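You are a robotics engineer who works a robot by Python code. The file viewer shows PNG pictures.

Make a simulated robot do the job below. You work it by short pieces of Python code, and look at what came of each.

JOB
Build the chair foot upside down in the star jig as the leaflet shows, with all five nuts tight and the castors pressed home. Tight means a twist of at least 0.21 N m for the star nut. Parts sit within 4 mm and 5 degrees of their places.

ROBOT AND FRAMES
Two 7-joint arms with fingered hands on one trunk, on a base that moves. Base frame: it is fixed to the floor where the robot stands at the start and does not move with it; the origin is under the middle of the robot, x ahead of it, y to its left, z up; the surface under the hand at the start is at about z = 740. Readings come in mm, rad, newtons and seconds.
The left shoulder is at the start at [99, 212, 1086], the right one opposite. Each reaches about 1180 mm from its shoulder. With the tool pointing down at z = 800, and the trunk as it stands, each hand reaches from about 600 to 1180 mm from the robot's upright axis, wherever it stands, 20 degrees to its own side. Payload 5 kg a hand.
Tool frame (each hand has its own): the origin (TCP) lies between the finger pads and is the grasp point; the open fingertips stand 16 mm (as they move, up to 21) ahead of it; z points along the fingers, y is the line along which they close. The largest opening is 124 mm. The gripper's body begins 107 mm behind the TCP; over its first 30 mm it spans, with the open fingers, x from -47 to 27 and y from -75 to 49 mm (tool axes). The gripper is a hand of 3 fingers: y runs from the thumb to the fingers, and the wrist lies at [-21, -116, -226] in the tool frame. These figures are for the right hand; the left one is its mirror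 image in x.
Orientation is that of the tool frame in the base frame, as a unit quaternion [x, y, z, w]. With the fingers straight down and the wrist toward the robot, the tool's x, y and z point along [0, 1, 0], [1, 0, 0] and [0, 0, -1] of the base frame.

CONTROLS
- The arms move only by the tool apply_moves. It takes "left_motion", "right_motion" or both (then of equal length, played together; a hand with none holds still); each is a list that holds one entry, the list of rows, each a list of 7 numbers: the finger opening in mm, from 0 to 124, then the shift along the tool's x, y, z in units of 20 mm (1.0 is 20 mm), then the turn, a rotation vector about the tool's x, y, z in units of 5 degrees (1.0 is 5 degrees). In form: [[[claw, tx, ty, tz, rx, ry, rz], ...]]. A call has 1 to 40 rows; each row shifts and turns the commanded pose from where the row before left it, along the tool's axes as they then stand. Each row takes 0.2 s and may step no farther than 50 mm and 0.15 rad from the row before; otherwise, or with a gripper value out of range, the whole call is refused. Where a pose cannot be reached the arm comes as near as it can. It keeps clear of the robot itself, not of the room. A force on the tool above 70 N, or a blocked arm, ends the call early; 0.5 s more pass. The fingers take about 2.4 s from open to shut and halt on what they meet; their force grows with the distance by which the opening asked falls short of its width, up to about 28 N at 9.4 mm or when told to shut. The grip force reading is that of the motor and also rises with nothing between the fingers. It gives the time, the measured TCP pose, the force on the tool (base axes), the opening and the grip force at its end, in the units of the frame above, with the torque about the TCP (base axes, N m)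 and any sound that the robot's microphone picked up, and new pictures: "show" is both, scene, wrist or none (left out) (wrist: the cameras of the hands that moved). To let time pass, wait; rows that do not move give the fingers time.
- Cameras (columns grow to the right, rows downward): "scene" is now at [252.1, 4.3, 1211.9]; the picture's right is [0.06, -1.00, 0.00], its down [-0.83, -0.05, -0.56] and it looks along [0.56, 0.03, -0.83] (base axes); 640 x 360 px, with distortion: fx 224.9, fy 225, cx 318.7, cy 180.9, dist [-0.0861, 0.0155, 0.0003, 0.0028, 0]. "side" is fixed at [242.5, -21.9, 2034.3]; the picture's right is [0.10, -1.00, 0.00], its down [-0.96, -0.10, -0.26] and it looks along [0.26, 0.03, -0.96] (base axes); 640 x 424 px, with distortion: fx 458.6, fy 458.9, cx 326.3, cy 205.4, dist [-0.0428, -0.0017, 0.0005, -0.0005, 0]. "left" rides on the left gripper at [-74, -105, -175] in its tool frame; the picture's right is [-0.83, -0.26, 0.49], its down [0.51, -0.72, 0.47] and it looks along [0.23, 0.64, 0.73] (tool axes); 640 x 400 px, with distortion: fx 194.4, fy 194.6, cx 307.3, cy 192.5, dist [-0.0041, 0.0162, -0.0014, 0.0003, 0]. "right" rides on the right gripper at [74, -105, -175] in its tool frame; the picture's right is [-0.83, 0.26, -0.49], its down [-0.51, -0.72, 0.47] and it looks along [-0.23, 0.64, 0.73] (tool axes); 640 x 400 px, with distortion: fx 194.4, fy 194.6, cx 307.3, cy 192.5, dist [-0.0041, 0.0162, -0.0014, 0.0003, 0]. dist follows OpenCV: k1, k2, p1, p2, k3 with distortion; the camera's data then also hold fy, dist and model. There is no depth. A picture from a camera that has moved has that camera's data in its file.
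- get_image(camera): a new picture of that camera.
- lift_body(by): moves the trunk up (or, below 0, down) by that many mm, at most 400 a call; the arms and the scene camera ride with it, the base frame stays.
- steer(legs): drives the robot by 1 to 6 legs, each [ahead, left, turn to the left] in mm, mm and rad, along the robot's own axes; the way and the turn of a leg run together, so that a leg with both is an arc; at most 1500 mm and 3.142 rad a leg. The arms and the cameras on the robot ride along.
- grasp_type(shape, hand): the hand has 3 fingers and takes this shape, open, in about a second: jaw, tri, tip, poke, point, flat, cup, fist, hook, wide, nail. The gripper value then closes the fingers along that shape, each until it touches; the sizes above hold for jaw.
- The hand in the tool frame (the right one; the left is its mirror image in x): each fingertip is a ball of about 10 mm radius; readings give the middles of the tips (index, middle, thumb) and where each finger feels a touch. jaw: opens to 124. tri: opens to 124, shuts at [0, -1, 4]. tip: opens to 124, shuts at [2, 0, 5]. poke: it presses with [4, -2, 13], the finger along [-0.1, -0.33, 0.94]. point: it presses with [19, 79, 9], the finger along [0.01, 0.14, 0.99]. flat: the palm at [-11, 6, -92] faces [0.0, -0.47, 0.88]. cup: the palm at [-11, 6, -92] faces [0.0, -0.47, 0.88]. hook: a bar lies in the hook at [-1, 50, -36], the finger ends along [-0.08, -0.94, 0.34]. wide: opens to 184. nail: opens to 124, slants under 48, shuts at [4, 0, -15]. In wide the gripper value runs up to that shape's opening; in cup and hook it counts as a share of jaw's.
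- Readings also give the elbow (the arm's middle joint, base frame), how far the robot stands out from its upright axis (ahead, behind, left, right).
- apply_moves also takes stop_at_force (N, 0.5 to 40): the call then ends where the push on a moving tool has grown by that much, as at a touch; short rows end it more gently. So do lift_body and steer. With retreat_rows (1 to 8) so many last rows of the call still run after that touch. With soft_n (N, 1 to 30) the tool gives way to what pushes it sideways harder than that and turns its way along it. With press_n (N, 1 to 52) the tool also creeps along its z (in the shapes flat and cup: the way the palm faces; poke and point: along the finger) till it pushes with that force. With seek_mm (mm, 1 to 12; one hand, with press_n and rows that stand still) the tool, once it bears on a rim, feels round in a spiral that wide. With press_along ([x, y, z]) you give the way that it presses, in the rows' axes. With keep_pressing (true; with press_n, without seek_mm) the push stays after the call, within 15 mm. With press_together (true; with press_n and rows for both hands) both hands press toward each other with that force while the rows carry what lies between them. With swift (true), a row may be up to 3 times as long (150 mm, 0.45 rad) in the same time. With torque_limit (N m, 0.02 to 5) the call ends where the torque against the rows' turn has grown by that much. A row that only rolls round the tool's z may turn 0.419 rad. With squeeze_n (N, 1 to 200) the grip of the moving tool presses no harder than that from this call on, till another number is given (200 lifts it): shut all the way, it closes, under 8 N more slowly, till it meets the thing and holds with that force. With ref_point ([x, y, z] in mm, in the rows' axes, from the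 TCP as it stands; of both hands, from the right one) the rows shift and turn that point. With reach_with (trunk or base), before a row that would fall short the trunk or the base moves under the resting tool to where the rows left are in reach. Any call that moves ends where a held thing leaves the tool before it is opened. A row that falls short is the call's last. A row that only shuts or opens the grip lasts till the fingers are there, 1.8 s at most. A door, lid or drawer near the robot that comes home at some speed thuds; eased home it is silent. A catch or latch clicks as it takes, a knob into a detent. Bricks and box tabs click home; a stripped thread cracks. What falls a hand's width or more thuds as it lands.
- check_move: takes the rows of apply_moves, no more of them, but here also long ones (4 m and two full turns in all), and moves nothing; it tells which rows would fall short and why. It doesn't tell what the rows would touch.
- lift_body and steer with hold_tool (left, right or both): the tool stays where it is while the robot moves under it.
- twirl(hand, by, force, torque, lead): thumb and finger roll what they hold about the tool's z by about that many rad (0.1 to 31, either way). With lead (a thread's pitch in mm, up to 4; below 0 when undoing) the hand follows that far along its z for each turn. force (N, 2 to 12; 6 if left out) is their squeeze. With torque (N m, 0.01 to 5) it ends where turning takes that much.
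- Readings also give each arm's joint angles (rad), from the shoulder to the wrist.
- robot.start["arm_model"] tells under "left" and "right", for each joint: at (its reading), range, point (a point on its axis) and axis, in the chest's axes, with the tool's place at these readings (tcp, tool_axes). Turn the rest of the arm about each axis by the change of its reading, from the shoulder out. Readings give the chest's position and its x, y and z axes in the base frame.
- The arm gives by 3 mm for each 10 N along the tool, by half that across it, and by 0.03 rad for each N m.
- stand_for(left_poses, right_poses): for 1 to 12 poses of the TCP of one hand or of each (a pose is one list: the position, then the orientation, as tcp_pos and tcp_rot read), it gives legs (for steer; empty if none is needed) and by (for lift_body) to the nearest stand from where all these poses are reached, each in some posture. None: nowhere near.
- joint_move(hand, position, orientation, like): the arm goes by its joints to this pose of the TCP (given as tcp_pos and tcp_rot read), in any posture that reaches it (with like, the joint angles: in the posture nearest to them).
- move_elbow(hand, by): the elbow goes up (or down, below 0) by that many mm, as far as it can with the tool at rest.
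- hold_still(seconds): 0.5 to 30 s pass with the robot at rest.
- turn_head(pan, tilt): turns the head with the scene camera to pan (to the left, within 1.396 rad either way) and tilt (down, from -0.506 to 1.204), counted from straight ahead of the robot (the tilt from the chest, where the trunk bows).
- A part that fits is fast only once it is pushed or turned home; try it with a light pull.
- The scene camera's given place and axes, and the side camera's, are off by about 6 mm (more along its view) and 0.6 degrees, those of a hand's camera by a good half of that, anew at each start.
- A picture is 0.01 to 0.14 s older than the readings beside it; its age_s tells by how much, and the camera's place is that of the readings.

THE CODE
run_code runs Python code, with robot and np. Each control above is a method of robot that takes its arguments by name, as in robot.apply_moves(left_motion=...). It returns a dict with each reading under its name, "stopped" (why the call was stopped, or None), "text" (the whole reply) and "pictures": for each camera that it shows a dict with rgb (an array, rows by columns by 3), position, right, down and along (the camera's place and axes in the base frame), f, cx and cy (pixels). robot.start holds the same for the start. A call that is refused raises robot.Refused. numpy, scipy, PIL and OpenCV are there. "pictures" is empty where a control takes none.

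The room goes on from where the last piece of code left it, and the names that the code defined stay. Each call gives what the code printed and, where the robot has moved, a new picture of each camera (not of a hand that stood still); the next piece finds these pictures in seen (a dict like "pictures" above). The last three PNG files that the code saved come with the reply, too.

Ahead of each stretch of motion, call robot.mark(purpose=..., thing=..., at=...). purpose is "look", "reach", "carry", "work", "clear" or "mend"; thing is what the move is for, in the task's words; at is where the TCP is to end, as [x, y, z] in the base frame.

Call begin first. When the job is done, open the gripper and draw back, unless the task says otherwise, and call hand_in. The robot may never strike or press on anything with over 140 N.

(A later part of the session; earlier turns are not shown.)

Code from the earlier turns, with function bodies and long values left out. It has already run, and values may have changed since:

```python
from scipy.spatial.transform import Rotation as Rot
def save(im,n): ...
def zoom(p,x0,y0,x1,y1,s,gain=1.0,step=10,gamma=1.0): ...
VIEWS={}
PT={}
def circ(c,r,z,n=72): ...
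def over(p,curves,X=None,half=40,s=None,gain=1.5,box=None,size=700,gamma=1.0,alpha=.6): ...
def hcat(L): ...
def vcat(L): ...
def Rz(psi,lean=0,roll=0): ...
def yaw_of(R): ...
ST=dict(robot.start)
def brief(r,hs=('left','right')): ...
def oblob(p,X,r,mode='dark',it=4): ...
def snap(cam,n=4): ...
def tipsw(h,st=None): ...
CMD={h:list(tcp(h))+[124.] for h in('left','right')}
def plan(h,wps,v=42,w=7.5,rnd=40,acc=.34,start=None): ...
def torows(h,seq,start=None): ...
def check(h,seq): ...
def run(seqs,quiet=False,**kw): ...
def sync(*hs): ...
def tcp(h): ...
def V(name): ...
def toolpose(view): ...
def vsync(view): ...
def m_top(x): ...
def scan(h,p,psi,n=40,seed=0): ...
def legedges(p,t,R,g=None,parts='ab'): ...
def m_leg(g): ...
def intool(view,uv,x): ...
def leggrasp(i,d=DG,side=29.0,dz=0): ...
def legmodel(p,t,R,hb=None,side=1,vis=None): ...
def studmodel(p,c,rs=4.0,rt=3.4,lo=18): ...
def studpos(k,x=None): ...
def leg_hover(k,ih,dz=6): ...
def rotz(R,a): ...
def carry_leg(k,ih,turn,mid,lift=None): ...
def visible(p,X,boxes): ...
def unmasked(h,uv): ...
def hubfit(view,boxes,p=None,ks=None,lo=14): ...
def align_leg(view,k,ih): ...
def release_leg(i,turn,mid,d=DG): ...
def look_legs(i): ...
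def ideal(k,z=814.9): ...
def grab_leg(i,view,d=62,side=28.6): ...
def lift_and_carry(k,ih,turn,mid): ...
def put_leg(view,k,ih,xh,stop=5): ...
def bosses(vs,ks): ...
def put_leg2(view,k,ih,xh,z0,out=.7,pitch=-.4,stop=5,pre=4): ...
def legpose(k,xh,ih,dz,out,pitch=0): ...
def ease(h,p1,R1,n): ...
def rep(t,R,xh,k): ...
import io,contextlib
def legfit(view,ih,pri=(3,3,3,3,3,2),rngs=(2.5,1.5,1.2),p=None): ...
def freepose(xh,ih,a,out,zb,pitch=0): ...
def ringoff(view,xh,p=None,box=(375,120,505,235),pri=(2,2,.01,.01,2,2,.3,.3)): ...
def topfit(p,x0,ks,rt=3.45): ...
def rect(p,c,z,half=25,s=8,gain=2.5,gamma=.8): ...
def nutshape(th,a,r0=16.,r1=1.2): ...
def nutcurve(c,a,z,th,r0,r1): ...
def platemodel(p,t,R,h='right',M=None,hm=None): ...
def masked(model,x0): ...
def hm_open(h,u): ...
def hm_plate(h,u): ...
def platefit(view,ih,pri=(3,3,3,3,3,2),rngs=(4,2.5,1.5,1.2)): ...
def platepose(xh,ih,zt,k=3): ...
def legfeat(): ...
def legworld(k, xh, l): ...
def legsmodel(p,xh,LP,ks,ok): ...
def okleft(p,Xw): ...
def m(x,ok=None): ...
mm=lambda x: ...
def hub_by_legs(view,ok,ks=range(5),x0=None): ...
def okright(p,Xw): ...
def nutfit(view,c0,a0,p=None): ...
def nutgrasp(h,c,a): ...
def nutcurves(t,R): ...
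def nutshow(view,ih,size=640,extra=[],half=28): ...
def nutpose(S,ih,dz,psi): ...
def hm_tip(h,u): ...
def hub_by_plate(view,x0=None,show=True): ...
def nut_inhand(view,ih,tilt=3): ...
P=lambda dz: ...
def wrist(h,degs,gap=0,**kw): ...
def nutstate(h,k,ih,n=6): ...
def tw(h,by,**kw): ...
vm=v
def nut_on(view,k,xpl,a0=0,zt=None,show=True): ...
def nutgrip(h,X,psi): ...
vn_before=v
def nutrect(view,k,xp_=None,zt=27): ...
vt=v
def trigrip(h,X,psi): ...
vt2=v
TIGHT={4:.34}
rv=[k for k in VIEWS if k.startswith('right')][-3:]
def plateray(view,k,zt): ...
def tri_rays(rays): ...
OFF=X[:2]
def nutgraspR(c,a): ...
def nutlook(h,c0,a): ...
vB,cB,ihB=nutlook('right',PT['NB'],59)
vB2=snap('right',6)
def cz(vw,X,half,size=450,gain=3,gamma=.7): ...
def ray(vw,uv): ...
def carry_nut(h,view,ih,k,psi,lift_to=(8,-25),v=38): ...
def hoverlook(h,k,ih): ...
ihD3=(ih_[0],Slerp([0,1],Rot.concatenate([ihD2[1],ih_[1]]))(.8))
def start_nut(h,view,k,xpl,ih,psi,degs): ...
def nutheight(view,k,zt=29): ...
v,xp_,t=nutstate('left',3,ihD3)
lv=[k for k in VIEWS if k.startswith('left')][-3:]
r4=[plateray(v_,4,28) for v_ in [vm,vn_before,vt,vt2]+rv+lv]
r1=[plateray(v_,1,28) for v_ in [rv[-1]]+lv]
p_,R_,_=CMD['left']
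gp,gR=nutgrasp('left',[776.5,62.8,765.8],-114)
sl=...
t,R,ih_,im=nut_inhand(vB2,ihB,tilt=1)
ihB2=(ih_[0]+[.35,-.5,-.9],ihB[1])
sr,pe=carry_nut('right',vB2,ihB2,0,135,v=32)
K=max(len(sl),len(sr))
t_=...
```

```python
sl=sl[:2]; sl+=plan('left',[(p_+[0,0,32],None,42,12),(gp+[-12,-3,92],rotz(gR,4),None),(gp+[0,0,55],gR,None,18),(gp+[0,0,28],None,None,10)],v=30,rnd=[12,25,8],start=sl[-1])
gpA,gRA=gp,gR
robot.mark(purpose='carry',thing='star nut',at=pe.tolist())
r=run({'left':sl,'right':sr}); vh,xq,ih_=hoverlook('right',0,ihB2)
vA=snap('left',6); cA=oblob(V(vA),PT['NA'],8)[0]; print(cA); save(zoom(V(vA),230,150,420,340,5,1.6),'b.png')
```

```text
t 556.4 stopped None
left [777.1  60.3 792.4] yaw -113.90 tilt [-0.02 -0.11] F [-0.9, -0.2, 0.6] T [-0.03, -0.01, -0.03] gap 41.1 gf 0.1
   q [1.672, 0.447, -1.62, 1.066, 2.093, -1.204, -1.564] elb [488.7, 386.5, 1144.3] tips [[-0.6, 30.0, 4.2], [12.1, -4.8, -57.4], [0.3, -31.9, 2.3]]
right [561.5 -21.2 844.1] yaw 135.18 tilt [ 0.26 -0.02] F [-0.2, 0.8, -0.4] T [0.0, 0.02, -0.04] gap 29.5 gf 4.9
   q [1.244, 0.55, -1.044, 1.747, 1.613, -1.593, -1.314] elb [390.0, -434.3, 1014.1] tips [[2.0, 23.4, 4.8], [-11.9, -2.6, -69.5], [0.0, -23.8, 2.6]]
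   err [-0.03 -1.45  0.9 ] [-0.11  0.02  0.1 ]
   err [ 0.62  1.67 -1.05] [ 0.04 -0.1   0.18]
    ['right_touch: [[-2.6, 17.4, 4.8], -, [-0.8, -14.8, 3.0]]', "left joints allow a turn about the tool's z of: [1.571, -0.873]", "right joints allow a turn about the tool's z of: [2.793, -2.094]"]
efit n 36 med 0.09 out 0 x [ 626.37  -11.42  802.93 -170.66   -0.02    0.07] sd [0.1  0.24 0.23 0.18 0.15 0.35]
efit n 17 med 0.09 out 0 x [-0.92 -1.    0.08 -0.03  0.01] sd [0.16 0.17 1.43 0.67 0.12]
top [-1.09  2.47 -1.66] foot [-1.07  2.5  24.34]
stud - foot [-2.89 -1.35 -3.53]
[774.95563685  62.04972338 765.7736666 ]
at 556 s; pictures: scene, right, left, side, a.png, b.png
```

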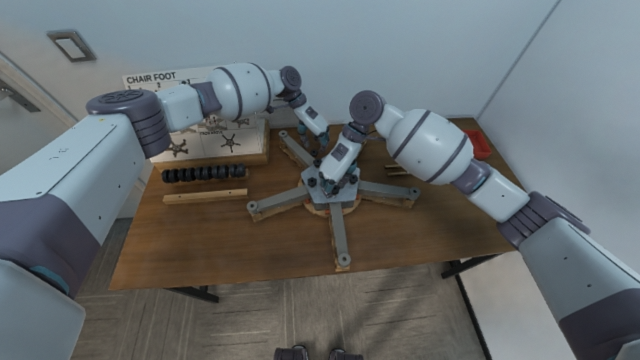

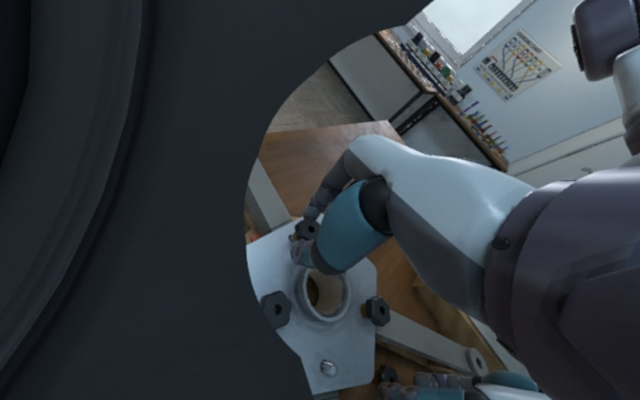

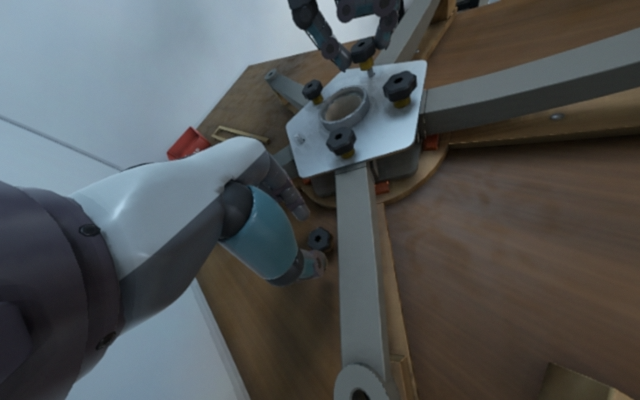

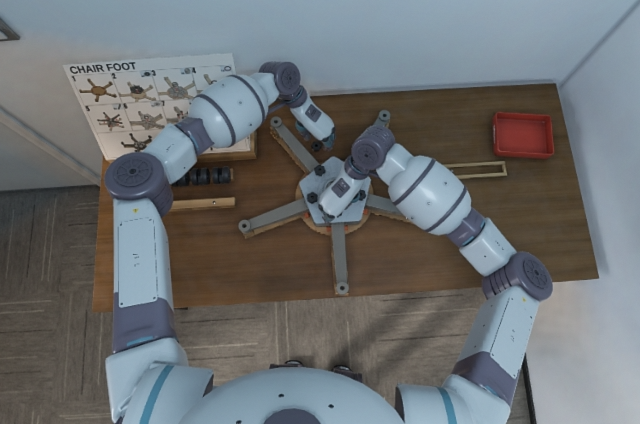

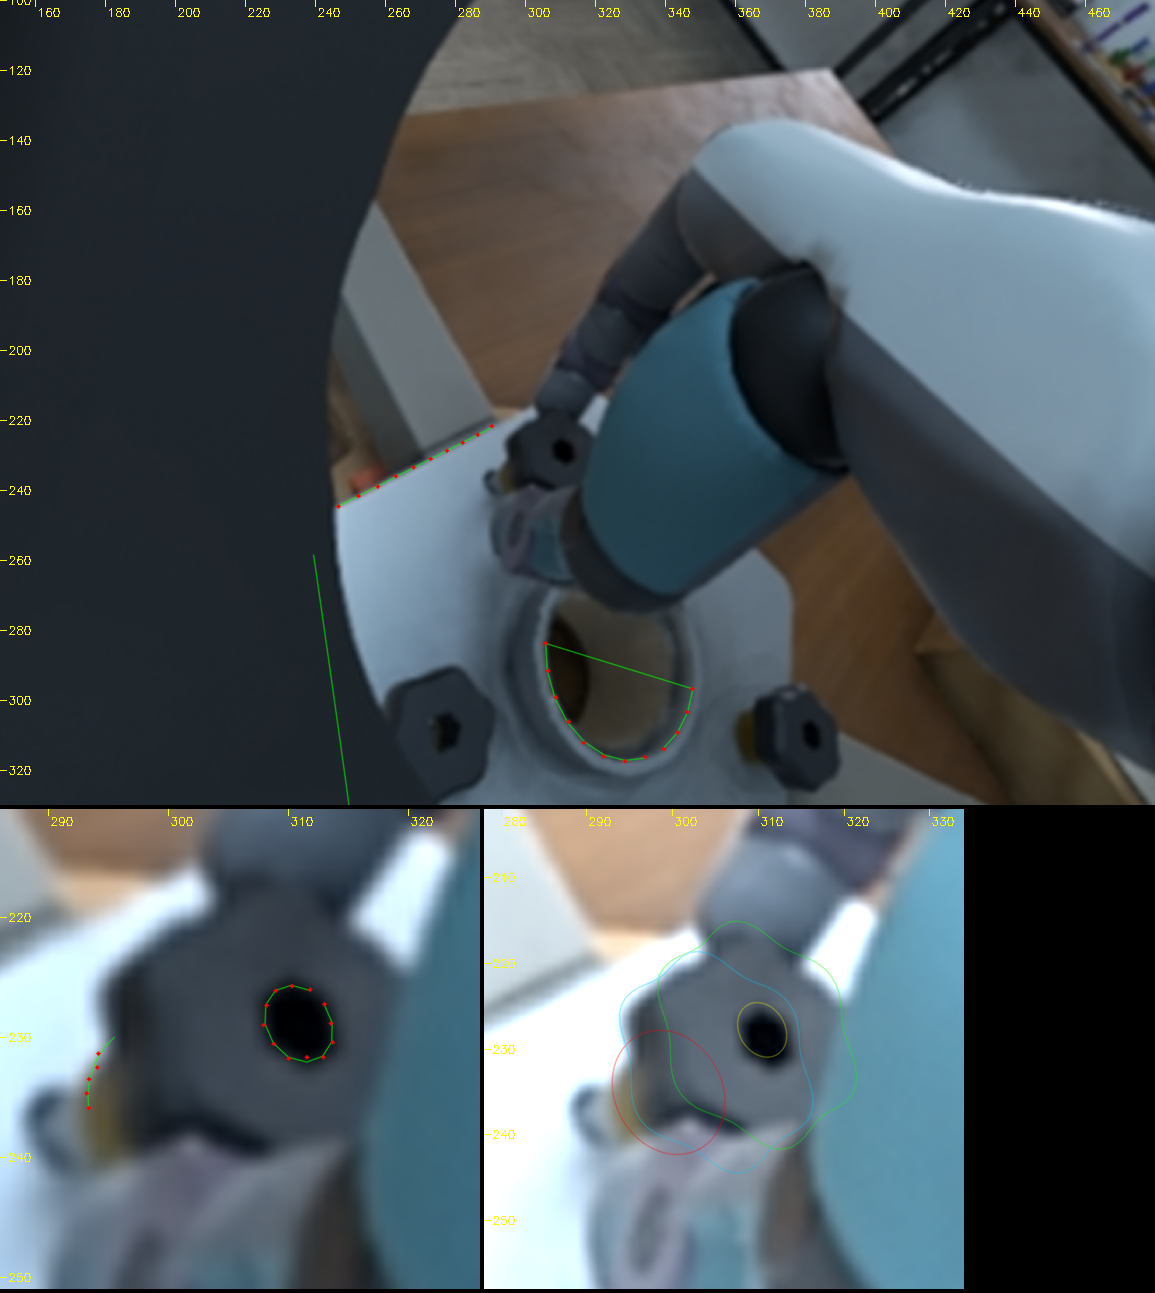

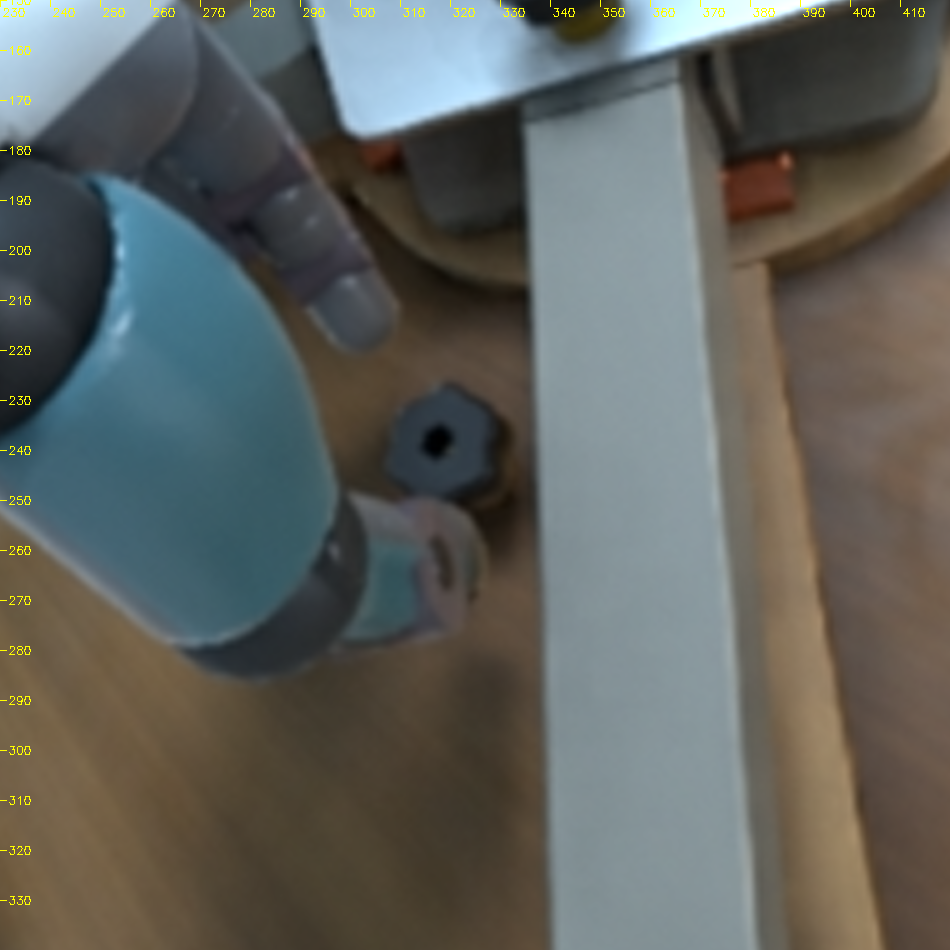

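```python
pa=V(vA); xa,_=hub_by_plate(vA); xa=xa+[*OFF,0,0]; pr=V(vh); tp,tR=toolpose(vh); t=tp+tR.apply(ih_[0]); R=tR*ih_[1]
S=studpos(0,xq); dS=studpos(0,xa)-S; print('plate in left view',xa,'in right view',xq)
cur=[(c_+dS,k_) for c_,k_ in nutcurves(t,R)]+[(circ(studpos(0,xa),4,xa[2]),3),(circ(studpos(0,xa),2.9,xa[2]+13.7),3)]
A=over(pa,cur,X=studpos(0,xa)+[0,0,25],half=22,size=660,gain=2.2,gamma=.8,alpha=.4); B=over(pa,[],X=studpos(0,xa)+[0,0,25],half=22,size=660,gain=2.2,gamma=.8)
cur=[(circ(studpos(k,xq),3.8,xq[2]+27.7),0) for k in(1,3,4)]+[(circ(studpos(k,xq),2.9,xq[2]+13.7),1) for k in(2,)]+[(circ(studpos(k,xq),4.,xq[2]),1) for k in(0,2)]
save(vcat([hcat([A,B]),over(pr,cur,box=(250,215,410,385),size=900,gain=2,alpha=.5)]),'a.png')
```

```text
efit n 81 med 0.12 out 1 x [ 626.62   -7.82  803.65 -170.7     0.08    0.31] sd [0.12 0.15 0.15 0.1  0.13 0.17]
plate in left view [ 627.76211678   -7.36931236  803.64850665 -170.70062813] in right view [ 627.50763249  -10.97561594  802.92602177 -170.66394841]
at 556 s; pictures: a.png
```

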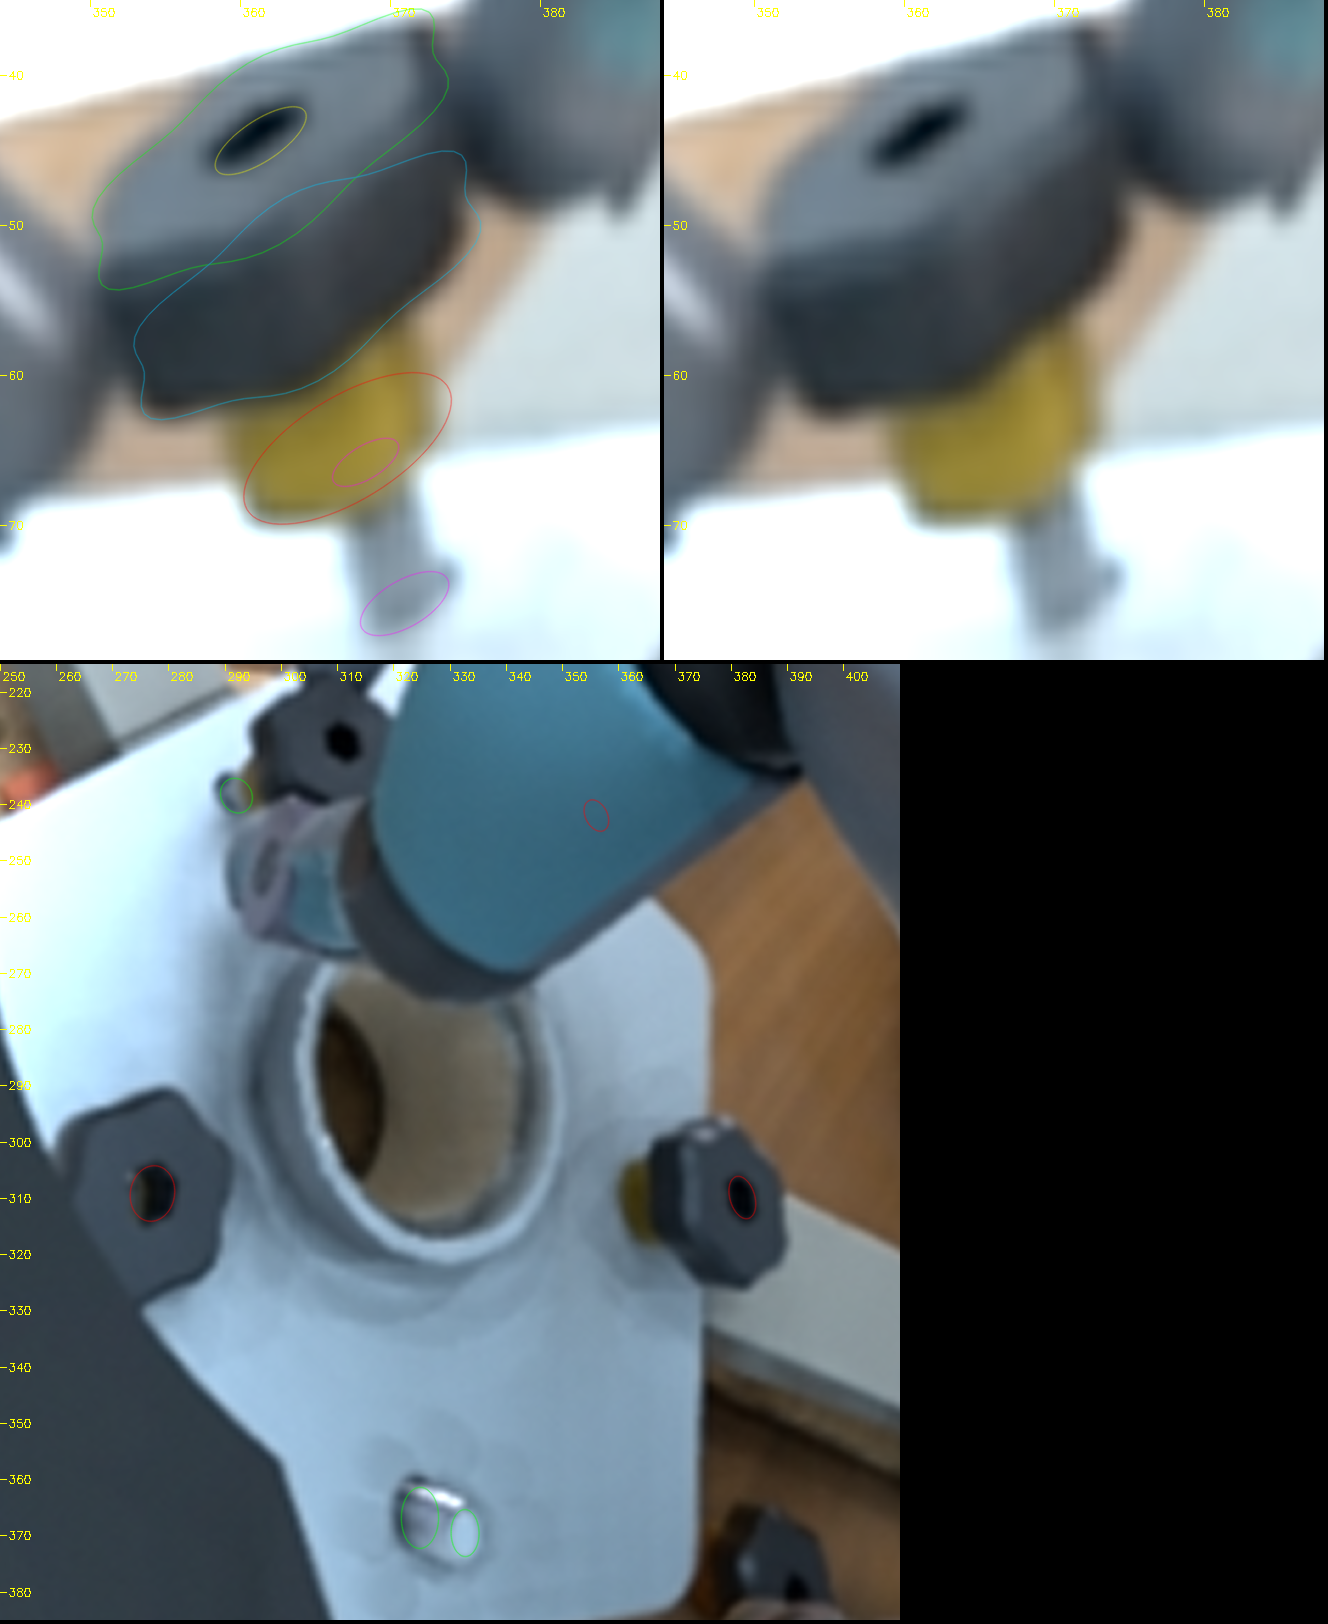

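```python
ihB3=(ih_[0]+[0,-.1,-.3],Rot.from_rotvec(np.radians([3,0,0]))*ihB2[1]); print(ihB3[0]+ihB3[1].apply([0,0,-26]))
v,xp_,t=start_nut('right',vh,0,xq,ihB3,133,[0,0,0,2,4,5,6,6,6,6,5,3]); nutheight(v,0,33)
```

```text
[-1.0590866   1.07337571 24.00952171]
vsync [ 0.8 -2.3  0.4] [ 0.04  0.19 -0.16]
gf 4.3 F [0.4, -0.8, 0.1]
t 560.5 stopped None
right [556.7 -21.2 834. ] yaw 89.89 tilt [0.   2.63] F [-4.1, -0.6, 1.2] T [0.0, 0.01, 0.05] gap 26.3 gf 10.1
   q [1.045, 0.688, -0.92, 1.967, 1.321, -1.199, -0.627] elb [310.0, -494.6, 983.8] tips [[2.4, 22.0, 4.9], [-12.0, -3.4, -70.3], [0.8, -23.6, 3.0]]
sank 7.8
efit n 39 med 0.13 out 0 x [ 625.85  -10.07  801.99 -170.56    0.      0.  ] sd [0.2  0.1  0.3  0.11 0.5  0.5 ]
efit n 18 med 0.09 out 0 x [-0.11 -0.1   0.67  0.17  0.17] sd [0.16 0.16 1.69 0.78 0.12]
top rel. stud tip [ 0.93  0.27 19.  ] tilt [0.2 1. ] ih [-1.2   2.27 -1.96]
nut 0 top over plate 32.88 miss 0.10 slope 0.82
at 560 s; pictures: scene, right, side, a.png
```

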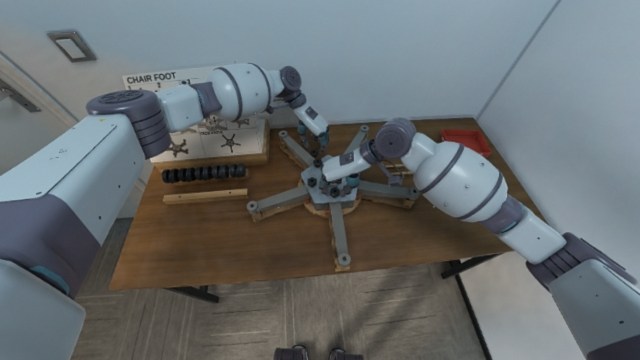

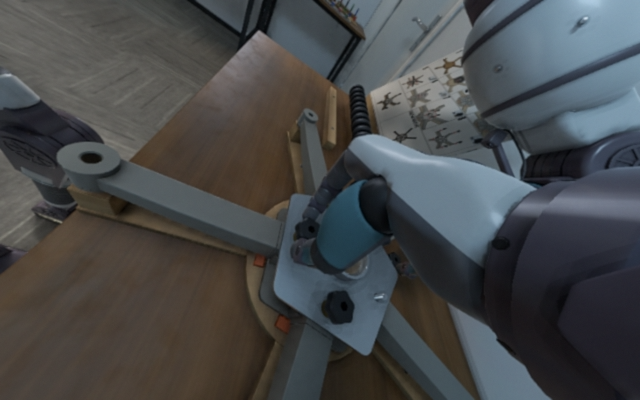

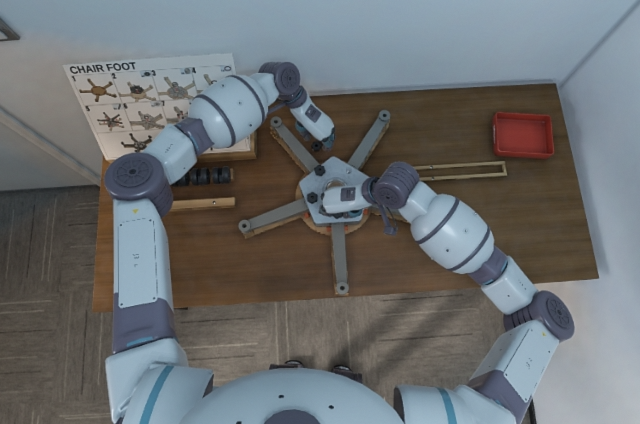

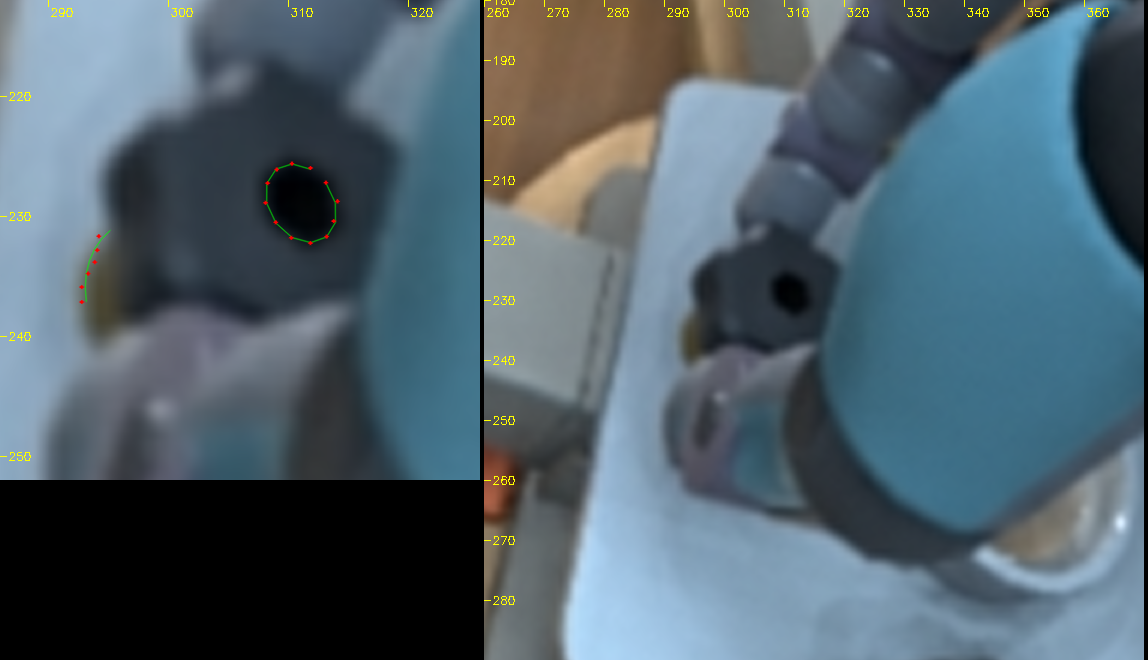

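```python
r=tw('right',31,lead=1.25,torque=.07,force=6)
v,xp_,t=nutstate('right',0,ihB3); nutheight(v,0)
vA=snap('left',6); [nutheight(vA,k) for k in(0,1,3,4)]
```

```text
t 610.1 stopped the twist at the wrist rose to the torque asked for
right [558.  -22.2 829.5] yaw 90.00 tilt [0.11 2.63] F [0.8, -0.1, 0.1] T [0.02, -0.01, -0.01] gap 36.7 gf 0.0
   q [1.042, 0.686, -0.922, 1.96, 1.318, -1.196, -0.637] elb [311.4, -492.7, 981.4] tips [[2.7, 27.5, 4.8], [-11.8, -2.8, -60.9], [0.0, -28.4, 3.7]]
    ['fingers rolled: 17.89', 'strokes: 25', 'stopped: the twist at the wrist rose to the torque asked for']
efit n 38 med 0.15 out 0 x [ 625.35  -10.58  801.37 -170.63    0.      0.  ] sd [0.21 0.1  0.29 0.12 0.5  0.5 ]
efit n 18 med 0.14 out 0 x [ 1.42 -0.09  0.3   0.54  0.16] sd [0.16 0.17 1.62 0.75 0.12]
top rel. stud tip [ 0.75  0.26 14.58] tilt [0.6 0.6] ih [ 0.33  2.28 -1.96]
nut 0 top over plate 28.15 miss 0.17 slope 0.82
nut 0 top over plate 27.64 miss 0.03 slope 2.08
nut 1 top over plate 27.98 miss 0.21 slope 2.20
nut 3 top over plate 28.00 miss 0.08 slope 1.22
nut 4 top over plate 27.82 miss 0.08 slope 1.52
at 610 s; pictures: scene, right, side, a.png
```

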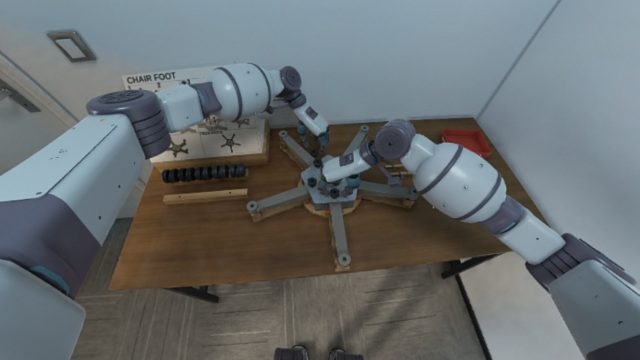

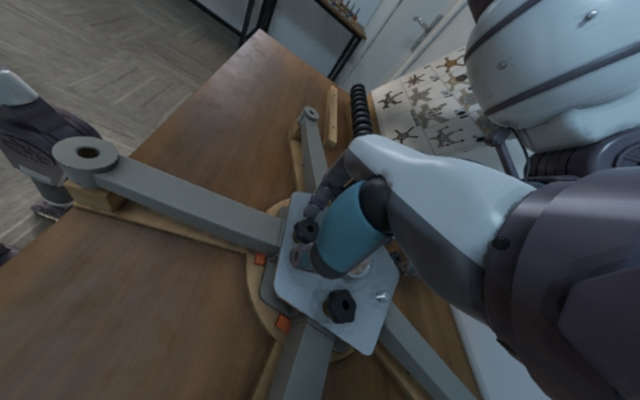

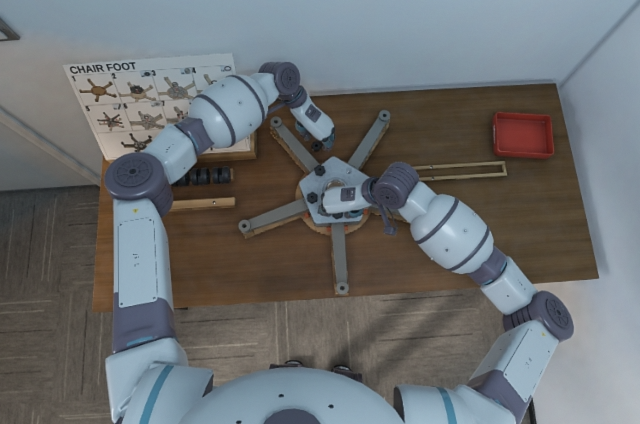

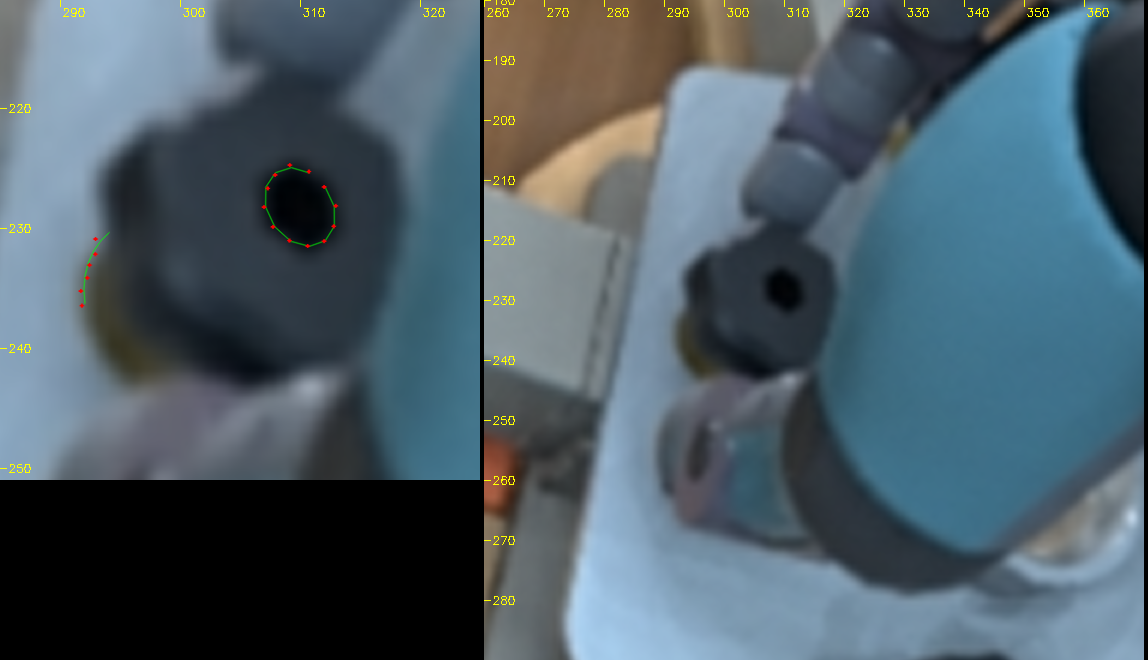

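```python
NUTON={4,1,3,0}
cA=oblob(V(vA),PT['NA'],8)[0]; vsync(vA); CMD['left'][2]=42; gp,gR=nutgrasp('left',cA,-114)
sl=plan('left',[(gp+[0,0,20],gR,None,5),(gp,None,None,6)],rnd=3)
vsync(v); CMD['right'][2]=37; p_,R_,_=CMD['right']; X0=studpos(0,xp_+[*OFF,0,0])+[0,0,27.8]
def trigrip(h,X,psi,dz=0):
    R=Rz(psi); return np.array([X[0],X[1],X[2]+dz])-R.apply([0,1.5,-1.5] if h=='left' else [-.7,4.,-1.]),R
hp,hR=trigrip('right',X0,124,27)
sr=plan('right',[(p_+[0,0,10],rotz(R_,4),44,6),(hp,hR,None,8)],w=7,rnd=6)
print(len(sl),len(sr),check('right',sr).split('\n')[0])
robot.mark(purpose='reach',thing='star nuts',at=trigrip('right',X0,124)[0].tolist())
r=run({'left':sl,'right':sr})
r=robot.grasp_type(shape='tri',hand='right'); brief(r,['right']); sync('right')
vA2,cA,ihA=nutlook('left',cA,-114)
def nutpos(h,k,n=6):
    v=snap(h,n)
    with contextlib.redirect_stdout(io.StringIO()): xq,p=hub_by_plate(v)
    X=studpos(k,xq+[*OFF,0,0])+[0,0,27.8]; c=oblob(p,X,8)[0]; tp,tR=toolpose(v); print('nut',k,'in tool',tR.inv().apply(X-tp).round(2),'by hole',tR.inv().apply(c-tp).round(2)); return v,(X+c)/2
vt,X0=nutpos('right',0); save(hcat([nutshow(vA2,ihA,500),nutrect(vt,0)]),'a.png')
```

```text
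vsync [-0.2  2.   1. ] [-0.05 -0.02  0.03]
vsync [-0.6 -1.7 -1.6] [-0.1   0.06  0.1 ]
6 9 every row is in reach
t 612.3 stopped None
left [776.4  59.7 763.1] yaw -113.90 tilt [-0.14 -0.09] F [-0.6, -0.6, 0.7] T [-0.01, 0.0, 0.0] gap 41.1 gf 0.1
   q [1.632, 0.424, -1.609, 1.025, 2.077, -1.194, -1.595] elb [486.4, 376.1, 1130.3] tips [[-0.6, 30.0, 4.2], [12.1, -4.8, -57.4], [0.3, -31.9, 2.3]]
right [559.9 -22.5 855.8] yaw 124.08 tilt [-0.03  0.11] F [0.9, 0.1, 0.0] T [0.02, 0.02, 0.01] gap 45.2 gf 0.1
   q [1.208, 0.588, -0.997, 1.815, 1.576, -1.513, -1.143] elb [372.6, -451.5, 1012.2] tips [[0.9, 31.9, 4.6], [-11.5, -4.3, -57.1], [-0.1, -33.1, 2.6]]
   err [ 0.59 -1.33 -0.37] [-0.09  0.14  0.1 ]
   err [0.82 2.74 0.63] [0.11 0.03 0.08]
    ["left joints allow a turn about the tool's z of: [1.571, -0.873]", "right joints allow a turn about the tool's z of: [2.618, -2.443]"]
t 613.2 stopped None
right [560.  -22.7 855.9] yaw 123.97 tilt [0. 0.] F [0.5, -0.7, -0.6] T [0.03, 0.03, -0.03] gap 113.2 gf 0.0
   q [1.208, 0.588, -0.997, 1.813, 1.576, -1.511, -1.141] elb [372.6, -451.5, 1012.2] tips [[12.2, 69.0, 3.4], [-12.8, 66.5, 4.0], [0.2, -70.8, 1.8]]
left nut in tool [-1.1  -1.49 -2.22] [776.   62.8 765.8]
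nut 0 in tool [ 0.13  3.75 25.29] by hole [ 0.27  3.69 25.29]
at 613 s; pictures: scene, right, left, side, a.png
```

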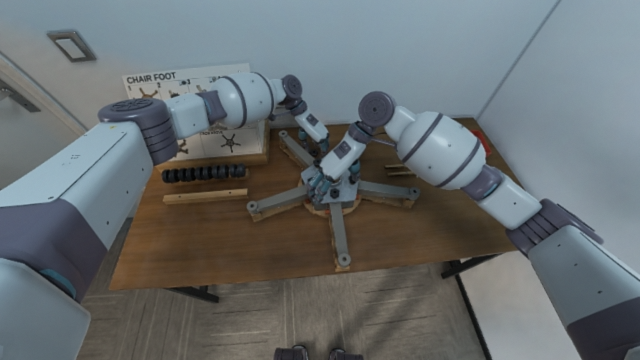

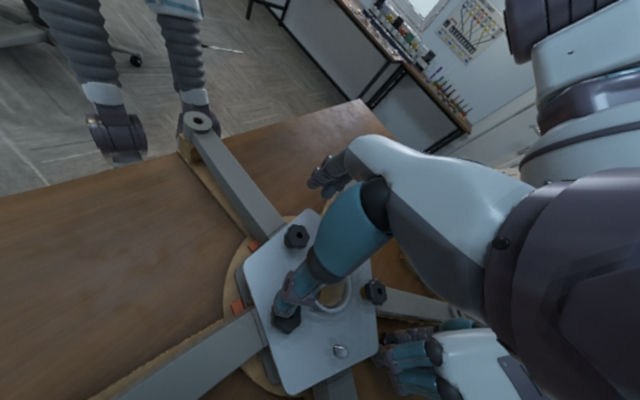

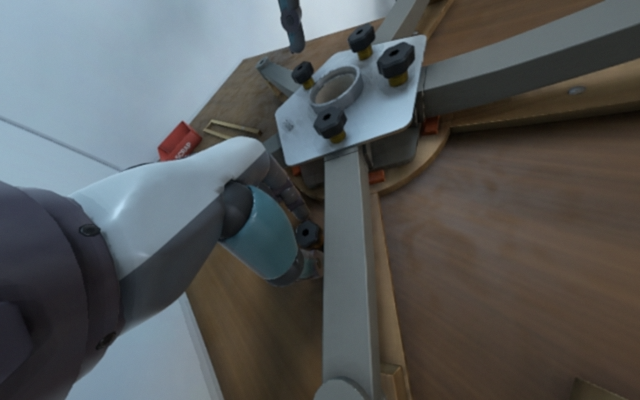

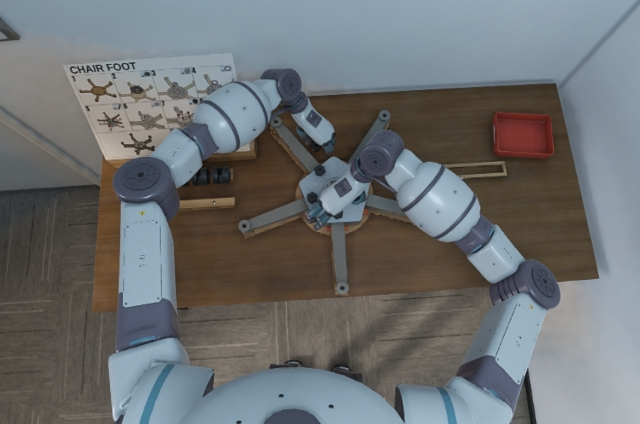

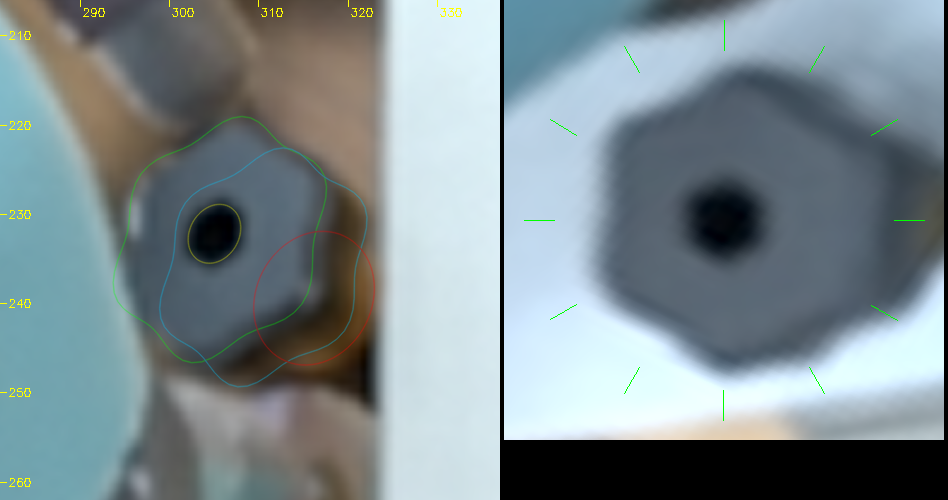

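```python
def tighten(h,k,view,X,psi,g0,maxdeg=56,T=.3):
    vsync(view); CMD[h][2]=g0; gp,gR=trigrip(h,X,psi)
    s=plan(h,[(gp+[0,0,17],gR,52 if g0>60 else 42,2 if g0>60 else 6),(gp,gR,42,5)],rnd=3)
    robot.mark(purpose='reach',thing='star nut',at=gp.tolist())
    r=run({h:s},quiet=True); v,X=nutpos(h,k,4); vsync(v); gp2,_=trigrip(h,X,psi); d=gp2-CMD[h][0]; d[2]=0; print('corr',d.round(1),'F',ST[h+'_wrist_force'])
    if np.linalg.norm(d)>5: return v
    return twist(h,k,d,maxdeg,T)
def twist(h,k,d,maxdeg=56,T=.3):
    p_,R_,_=CMD[h]; robot.mark(purpose='work',thing='star nut',at=(p_+d).tolist())
    r=run({h:[(p_+d,R_,34),(p_+d,R_,0),(p_+d,R_,0)]},squeeze_n=200,quiet=True); T0=ST[h+'_torque'][2]; print('closed F',ST[h+'_wrist_force'],'T',ST[h+'_torque'],ST[h+'_touch']); y0=yaw_of(tcp(h)[1])
    r=wrist(h,[1.5]+[2.5]*int(maxdeg/2.5),torque_limit=float(np.clip(T-T0,.05,.45)),ref_point=[0,1.,0]); print('turned',round((y0-yaw_of(tcp(h)[1])+180)%360-180,1)); TIGHT[k]=ST[h+'_torque'][2]
    v=snap(h,4); p=V(v); save(over(p,[(t_,0) for t_ in tipsw(h)],box=(255,175,365,285),size=600,gain=1.8),'a.png'); return v
v=tighten('right',0,vt,X0,124,113)
```

```text
vsync [ 0.5 -3.8 -1. ] [ 0.08 -0.12 -0.08]
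nut 0 in tool [-0.75  3.98 -1.52] by hole [-0.81  4.12 -1.52]
vsync [ 0.8 -2.2  1. ] [-0.1  -0.18  0.1 ]
corr [0.  0.1 0. ] F [0.2, -0.8, 0.7]
closed F [0.1, -1.9, -0.7] T [-0.04, 0.02, 0.08] [[6.7, 17.2, 4.1], [-11.6, 17.3, 3.1], [-1.4, -10.1, 3.2]]
t 621.1 stopped stopped in row 8 (right hand): the torque grew by the amount asked; the commanded pose is now the measured one
right [558.  -24.8 828.5] yaw 107.36 tilt [-0.28  0.31] F [0.5, -0.3, -0.3] T [0.03, -0.02, 0.22] gap 21.6 gf 27.4
   q [1.122, 0.639, -0.974, 1.868, 1.461, -1.344, -0.922] elb [339.3, -473.5, 995.9] tips [[13.0, 18.5, 3.6], [-12.3, 23.7, 4.3], [-1.7, -17.1, 2.6]]
    ['right_touch: [[7.5, 15.6, 4.3], [-9.8, 17.9, 3.9], [-2.0, -9.1, 3.4]]', "right joints allow a turn about the tool's z of: [3.142, -2.618]", 'stopped in row 8 (right hand): the torque grew by the amount asked; the commanded pose is now the measured one']
turned 16.6
at 621 s; pictures: scene, right, side, a.png
```

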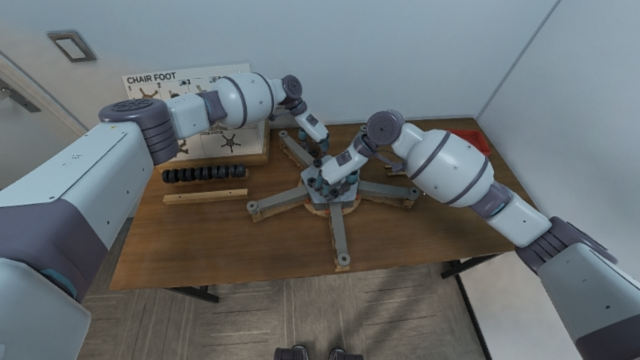

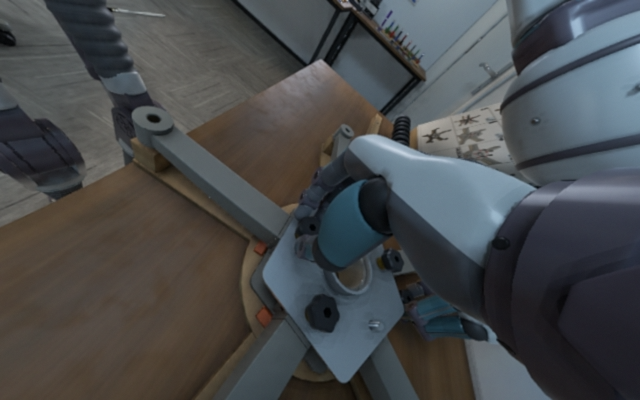

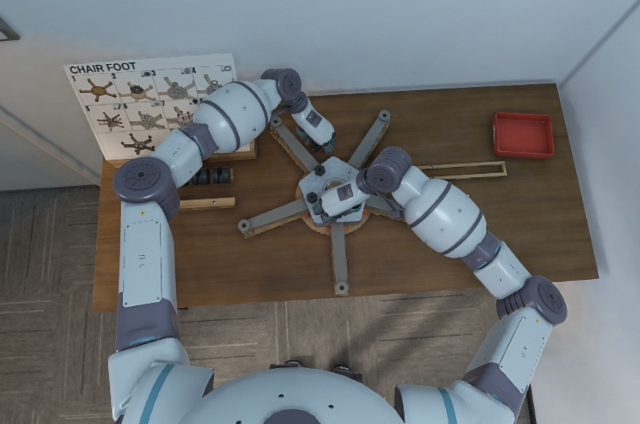

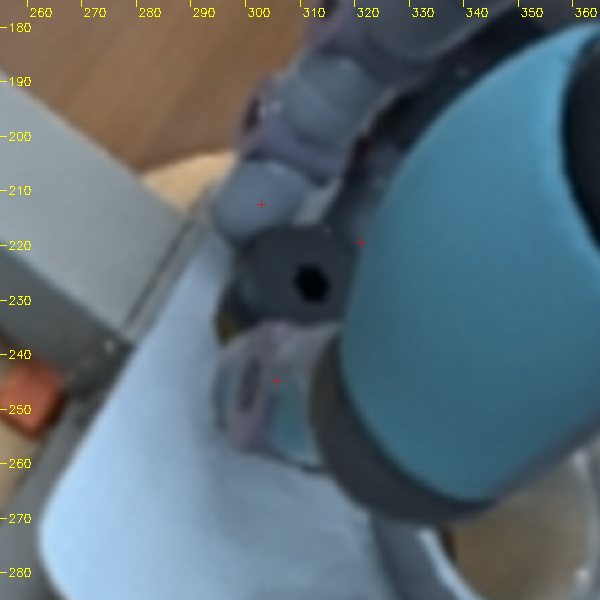

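```python
r=wrist('right',[1.5]+[2.]*9,torque_limit=.14,ref_point=[-1,3.5,0])
```

```text
t 625.0 stopped stopped in row 9 (right hand): the torque grew by the amount asked; the commanded pose is now the measured one
right [556.9 -23.9 828.7] yaw 93.67 tilt [-0.7   0.32] F [1.6, -0.8, 0.4] T [0.01, -0.01, 0.3] gap 21.8 gf 28.3
   q [1.07, 0.672, -0.942, 1.939, 1.34, -1.248, -0.677] elb [318.0, -488.8, 989.0] tips [[12.5, 19.8, 3.7], [-14.1, 23.8, 4.4], [-0.4, -17.4, 3.1]]
    ['right_touch: [[6.7, 15.7, 4.4], [-11.5, 18.1, 3.9], [-0.3, -9.2, 3.3]]', "right joints allow a turn about the tool's z of: [2.094, -2.967]", 'stopped in row 9 (right hand): the torque grew by the amount asked; the commanded pose is now the measured one']
at 625 s; pictures: scene, right, side
```

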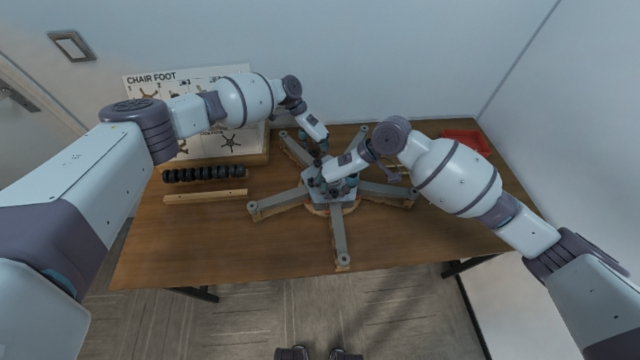

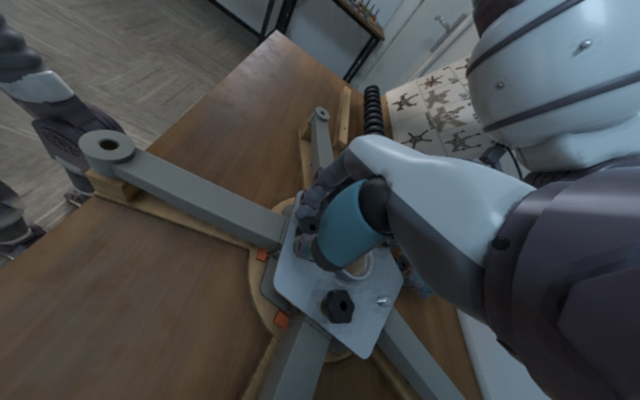

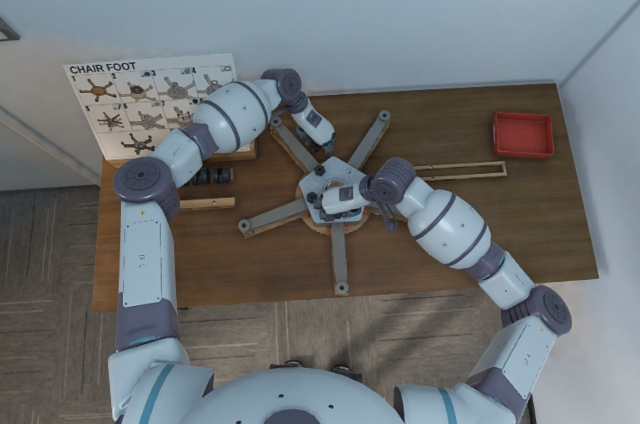

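```python
TIGHT[0]=.30
def hop(h,k,psi,xref):
    sync(h); p_,R_,_=CMD[h]
    robot.mark(purpose='clear',thing='star nut',at=(p_+[0,0,28]).tolist())
    r=run({h:[(p_,R_,42)]},quiet=True); sync(h); CMD[h][2]=42; p_,R_,_=CMD[h]
    X=studpos(k,xref+[*OFF,0,0])+[0,0,27.8]; gp,gR=trigrip(h,X,psi); turn=(psi-yaw_of(R_)+180)%360-180
    s=plan(h,[(p_+[0,0,30],rotz(R_,turn*.08),None,10),(gp+[0,0,30],rotz(gR,-turn*.05),None,22),(gp+[0,0,13],gR,None,9),(gp,gR,None,6)],w=7.8,rnd=[11,11,3])
    t_=check(h,s).split('\n')[0]; print(len(s),t_,[tuple(int(z) for z in a[0]) for a in s])
    if not t_.startswith('every'): return None
    robot.mark(purpose='reach',thing='star nut',at=gp.tolist())
    r=run({h:s}); v,X=nutpos(h,k,4); vsync(v); gp2,_=trigrip(h,X,psi); d=gp2-CMD[h][0]; print('corr',d.round(1)); d[2]=0
    return d
def twist(h,k,d,maxdeg=56,T=.37):
    p_,R_,_=CMD[h]; robot.mark(purpose='work',thing='star nut',at=(p_+d).tolist())
    r=run({h:[(p_+d,R_,34),(p_+d,R_,0),(p_+d,R_,0)]},squeeze_n=200,quiet=True); T0=ST[h+'_torque'][2]; print('closed F',ST[h+'_wrist_force'],'T',ST[h+'_torque'],ST[h+'_touch']); y0=yaw_of(tcp(h)[1])
    r=wrist(h,[1.5]+[2.5]*int(maxdeg/2.5),torque_limit=float(np.clip(T-T0,.05,.45)),ref_point=[0,1.5,0] if h=='left' else [-.7,3.5,0]); print('turned',round((y0-yaw_of(tcp(h)[1])+180)%360-180,1)); TIGHT[k]=ST[h+'_torque'][2]
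    v=snap(h,4); p=V(v); save(over(p,[(t_,0) for t_ in tipsw(h)],box=(255,175,365,285),size=600,gain=1.8),'a.png'); return v
d=hop('right',1,24,np.array([626.2,-9.5,802.3,-170.6]))
if d is not None and np.linalg.norm(d)<4.5 and abs(ST['right_wrist_force'][2])<2: v=twist('right',1,d,52)
```

```text
17 every row is in reach [(556, -23, 835), (556, -23, 844), (557, -24, 854), (559, -27, 857), (564, -31, 858), (571, -38, 858), (578, -45, 858), (585, -52, 859), (592, -59, 859), (599, -66, 859), (606, -72, 859), (609, -76, 857), (612, -78, 854), (612, -79, 846), (612, -79, 839), (612, -79, 833), (612, -79, 829)]
t 630.5 stopped None
right [612.8 -79.3 828.4] yaw 24.24 tilt [-0.22 -0.13] F [0.2, -0.6, -0.4] T [0.04, 0.04, 0.03] gap 41.9 gf 0.1
   q [0.859, 0.665, -0.777, 2.115, 0.497, -1.326, 0.548] elb [254.4, -485.8, 943.6] tips [[11.8, 30.7, 4.2], [-12.9, 31.2, 5.1], [0.6, -31.3, 4.4]]
   err [-0.13 -0.05 -0.7 ] [-0.13  0.22  0.24]
    ["right joints allow a turn about the tool's z of: [1.047, -3.84]"]
nut 1 in tool [ 0.67  5.9  -1.99] by hole [ 0.76  5.76 -1.99]
vsync [-0.3 -1.4  0.5] [ 0.03 -0.01 -0.12]
corr [1.1 2.  1. ]
closed F [-1.2, 1.4, -0.7] T [0.02, -0.03, 0.12] [[7.7, 14.9, 4.6], [-9.6, 17.8, 5.4], [-0.5, -10.8, 2.3]]
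t 636.5 stopped stopped in row 13 (right hand): the torque grew by the amount asked; the commanded pose is now the measured one
right [613.2 -75.3 827.3] yaw -3.89 tilt [0.09 0.24] F [-2.5, -0.5, -0.5] T [-0.03, -0.03, 0.31] gap 19.5 gf 27.8
   q [0.813, 0.522, -0.773, 2.131, 0.162, -1.621, 0.948] elb [257.7, -431.0, 904.0] tips [[13.3, 18.6, 4.3], [-13.2, 21.9, 5.1], [0.0, -17.6, 3.1]]
    ['right_touch: [[7.1, 14.4, 4.1], [-9.7, 18.2, 4.9], [0.4, -9.9, 3.2]]', "right joints allow a turn about the tool's z of: [0.524, -4.363]", 'stopped in row 13 (right hand): the torque grew by the amount asked; the commanded pose is now the measured one']
turned 28.2
at 636 s; pictures: scene, right, side, a.png
```

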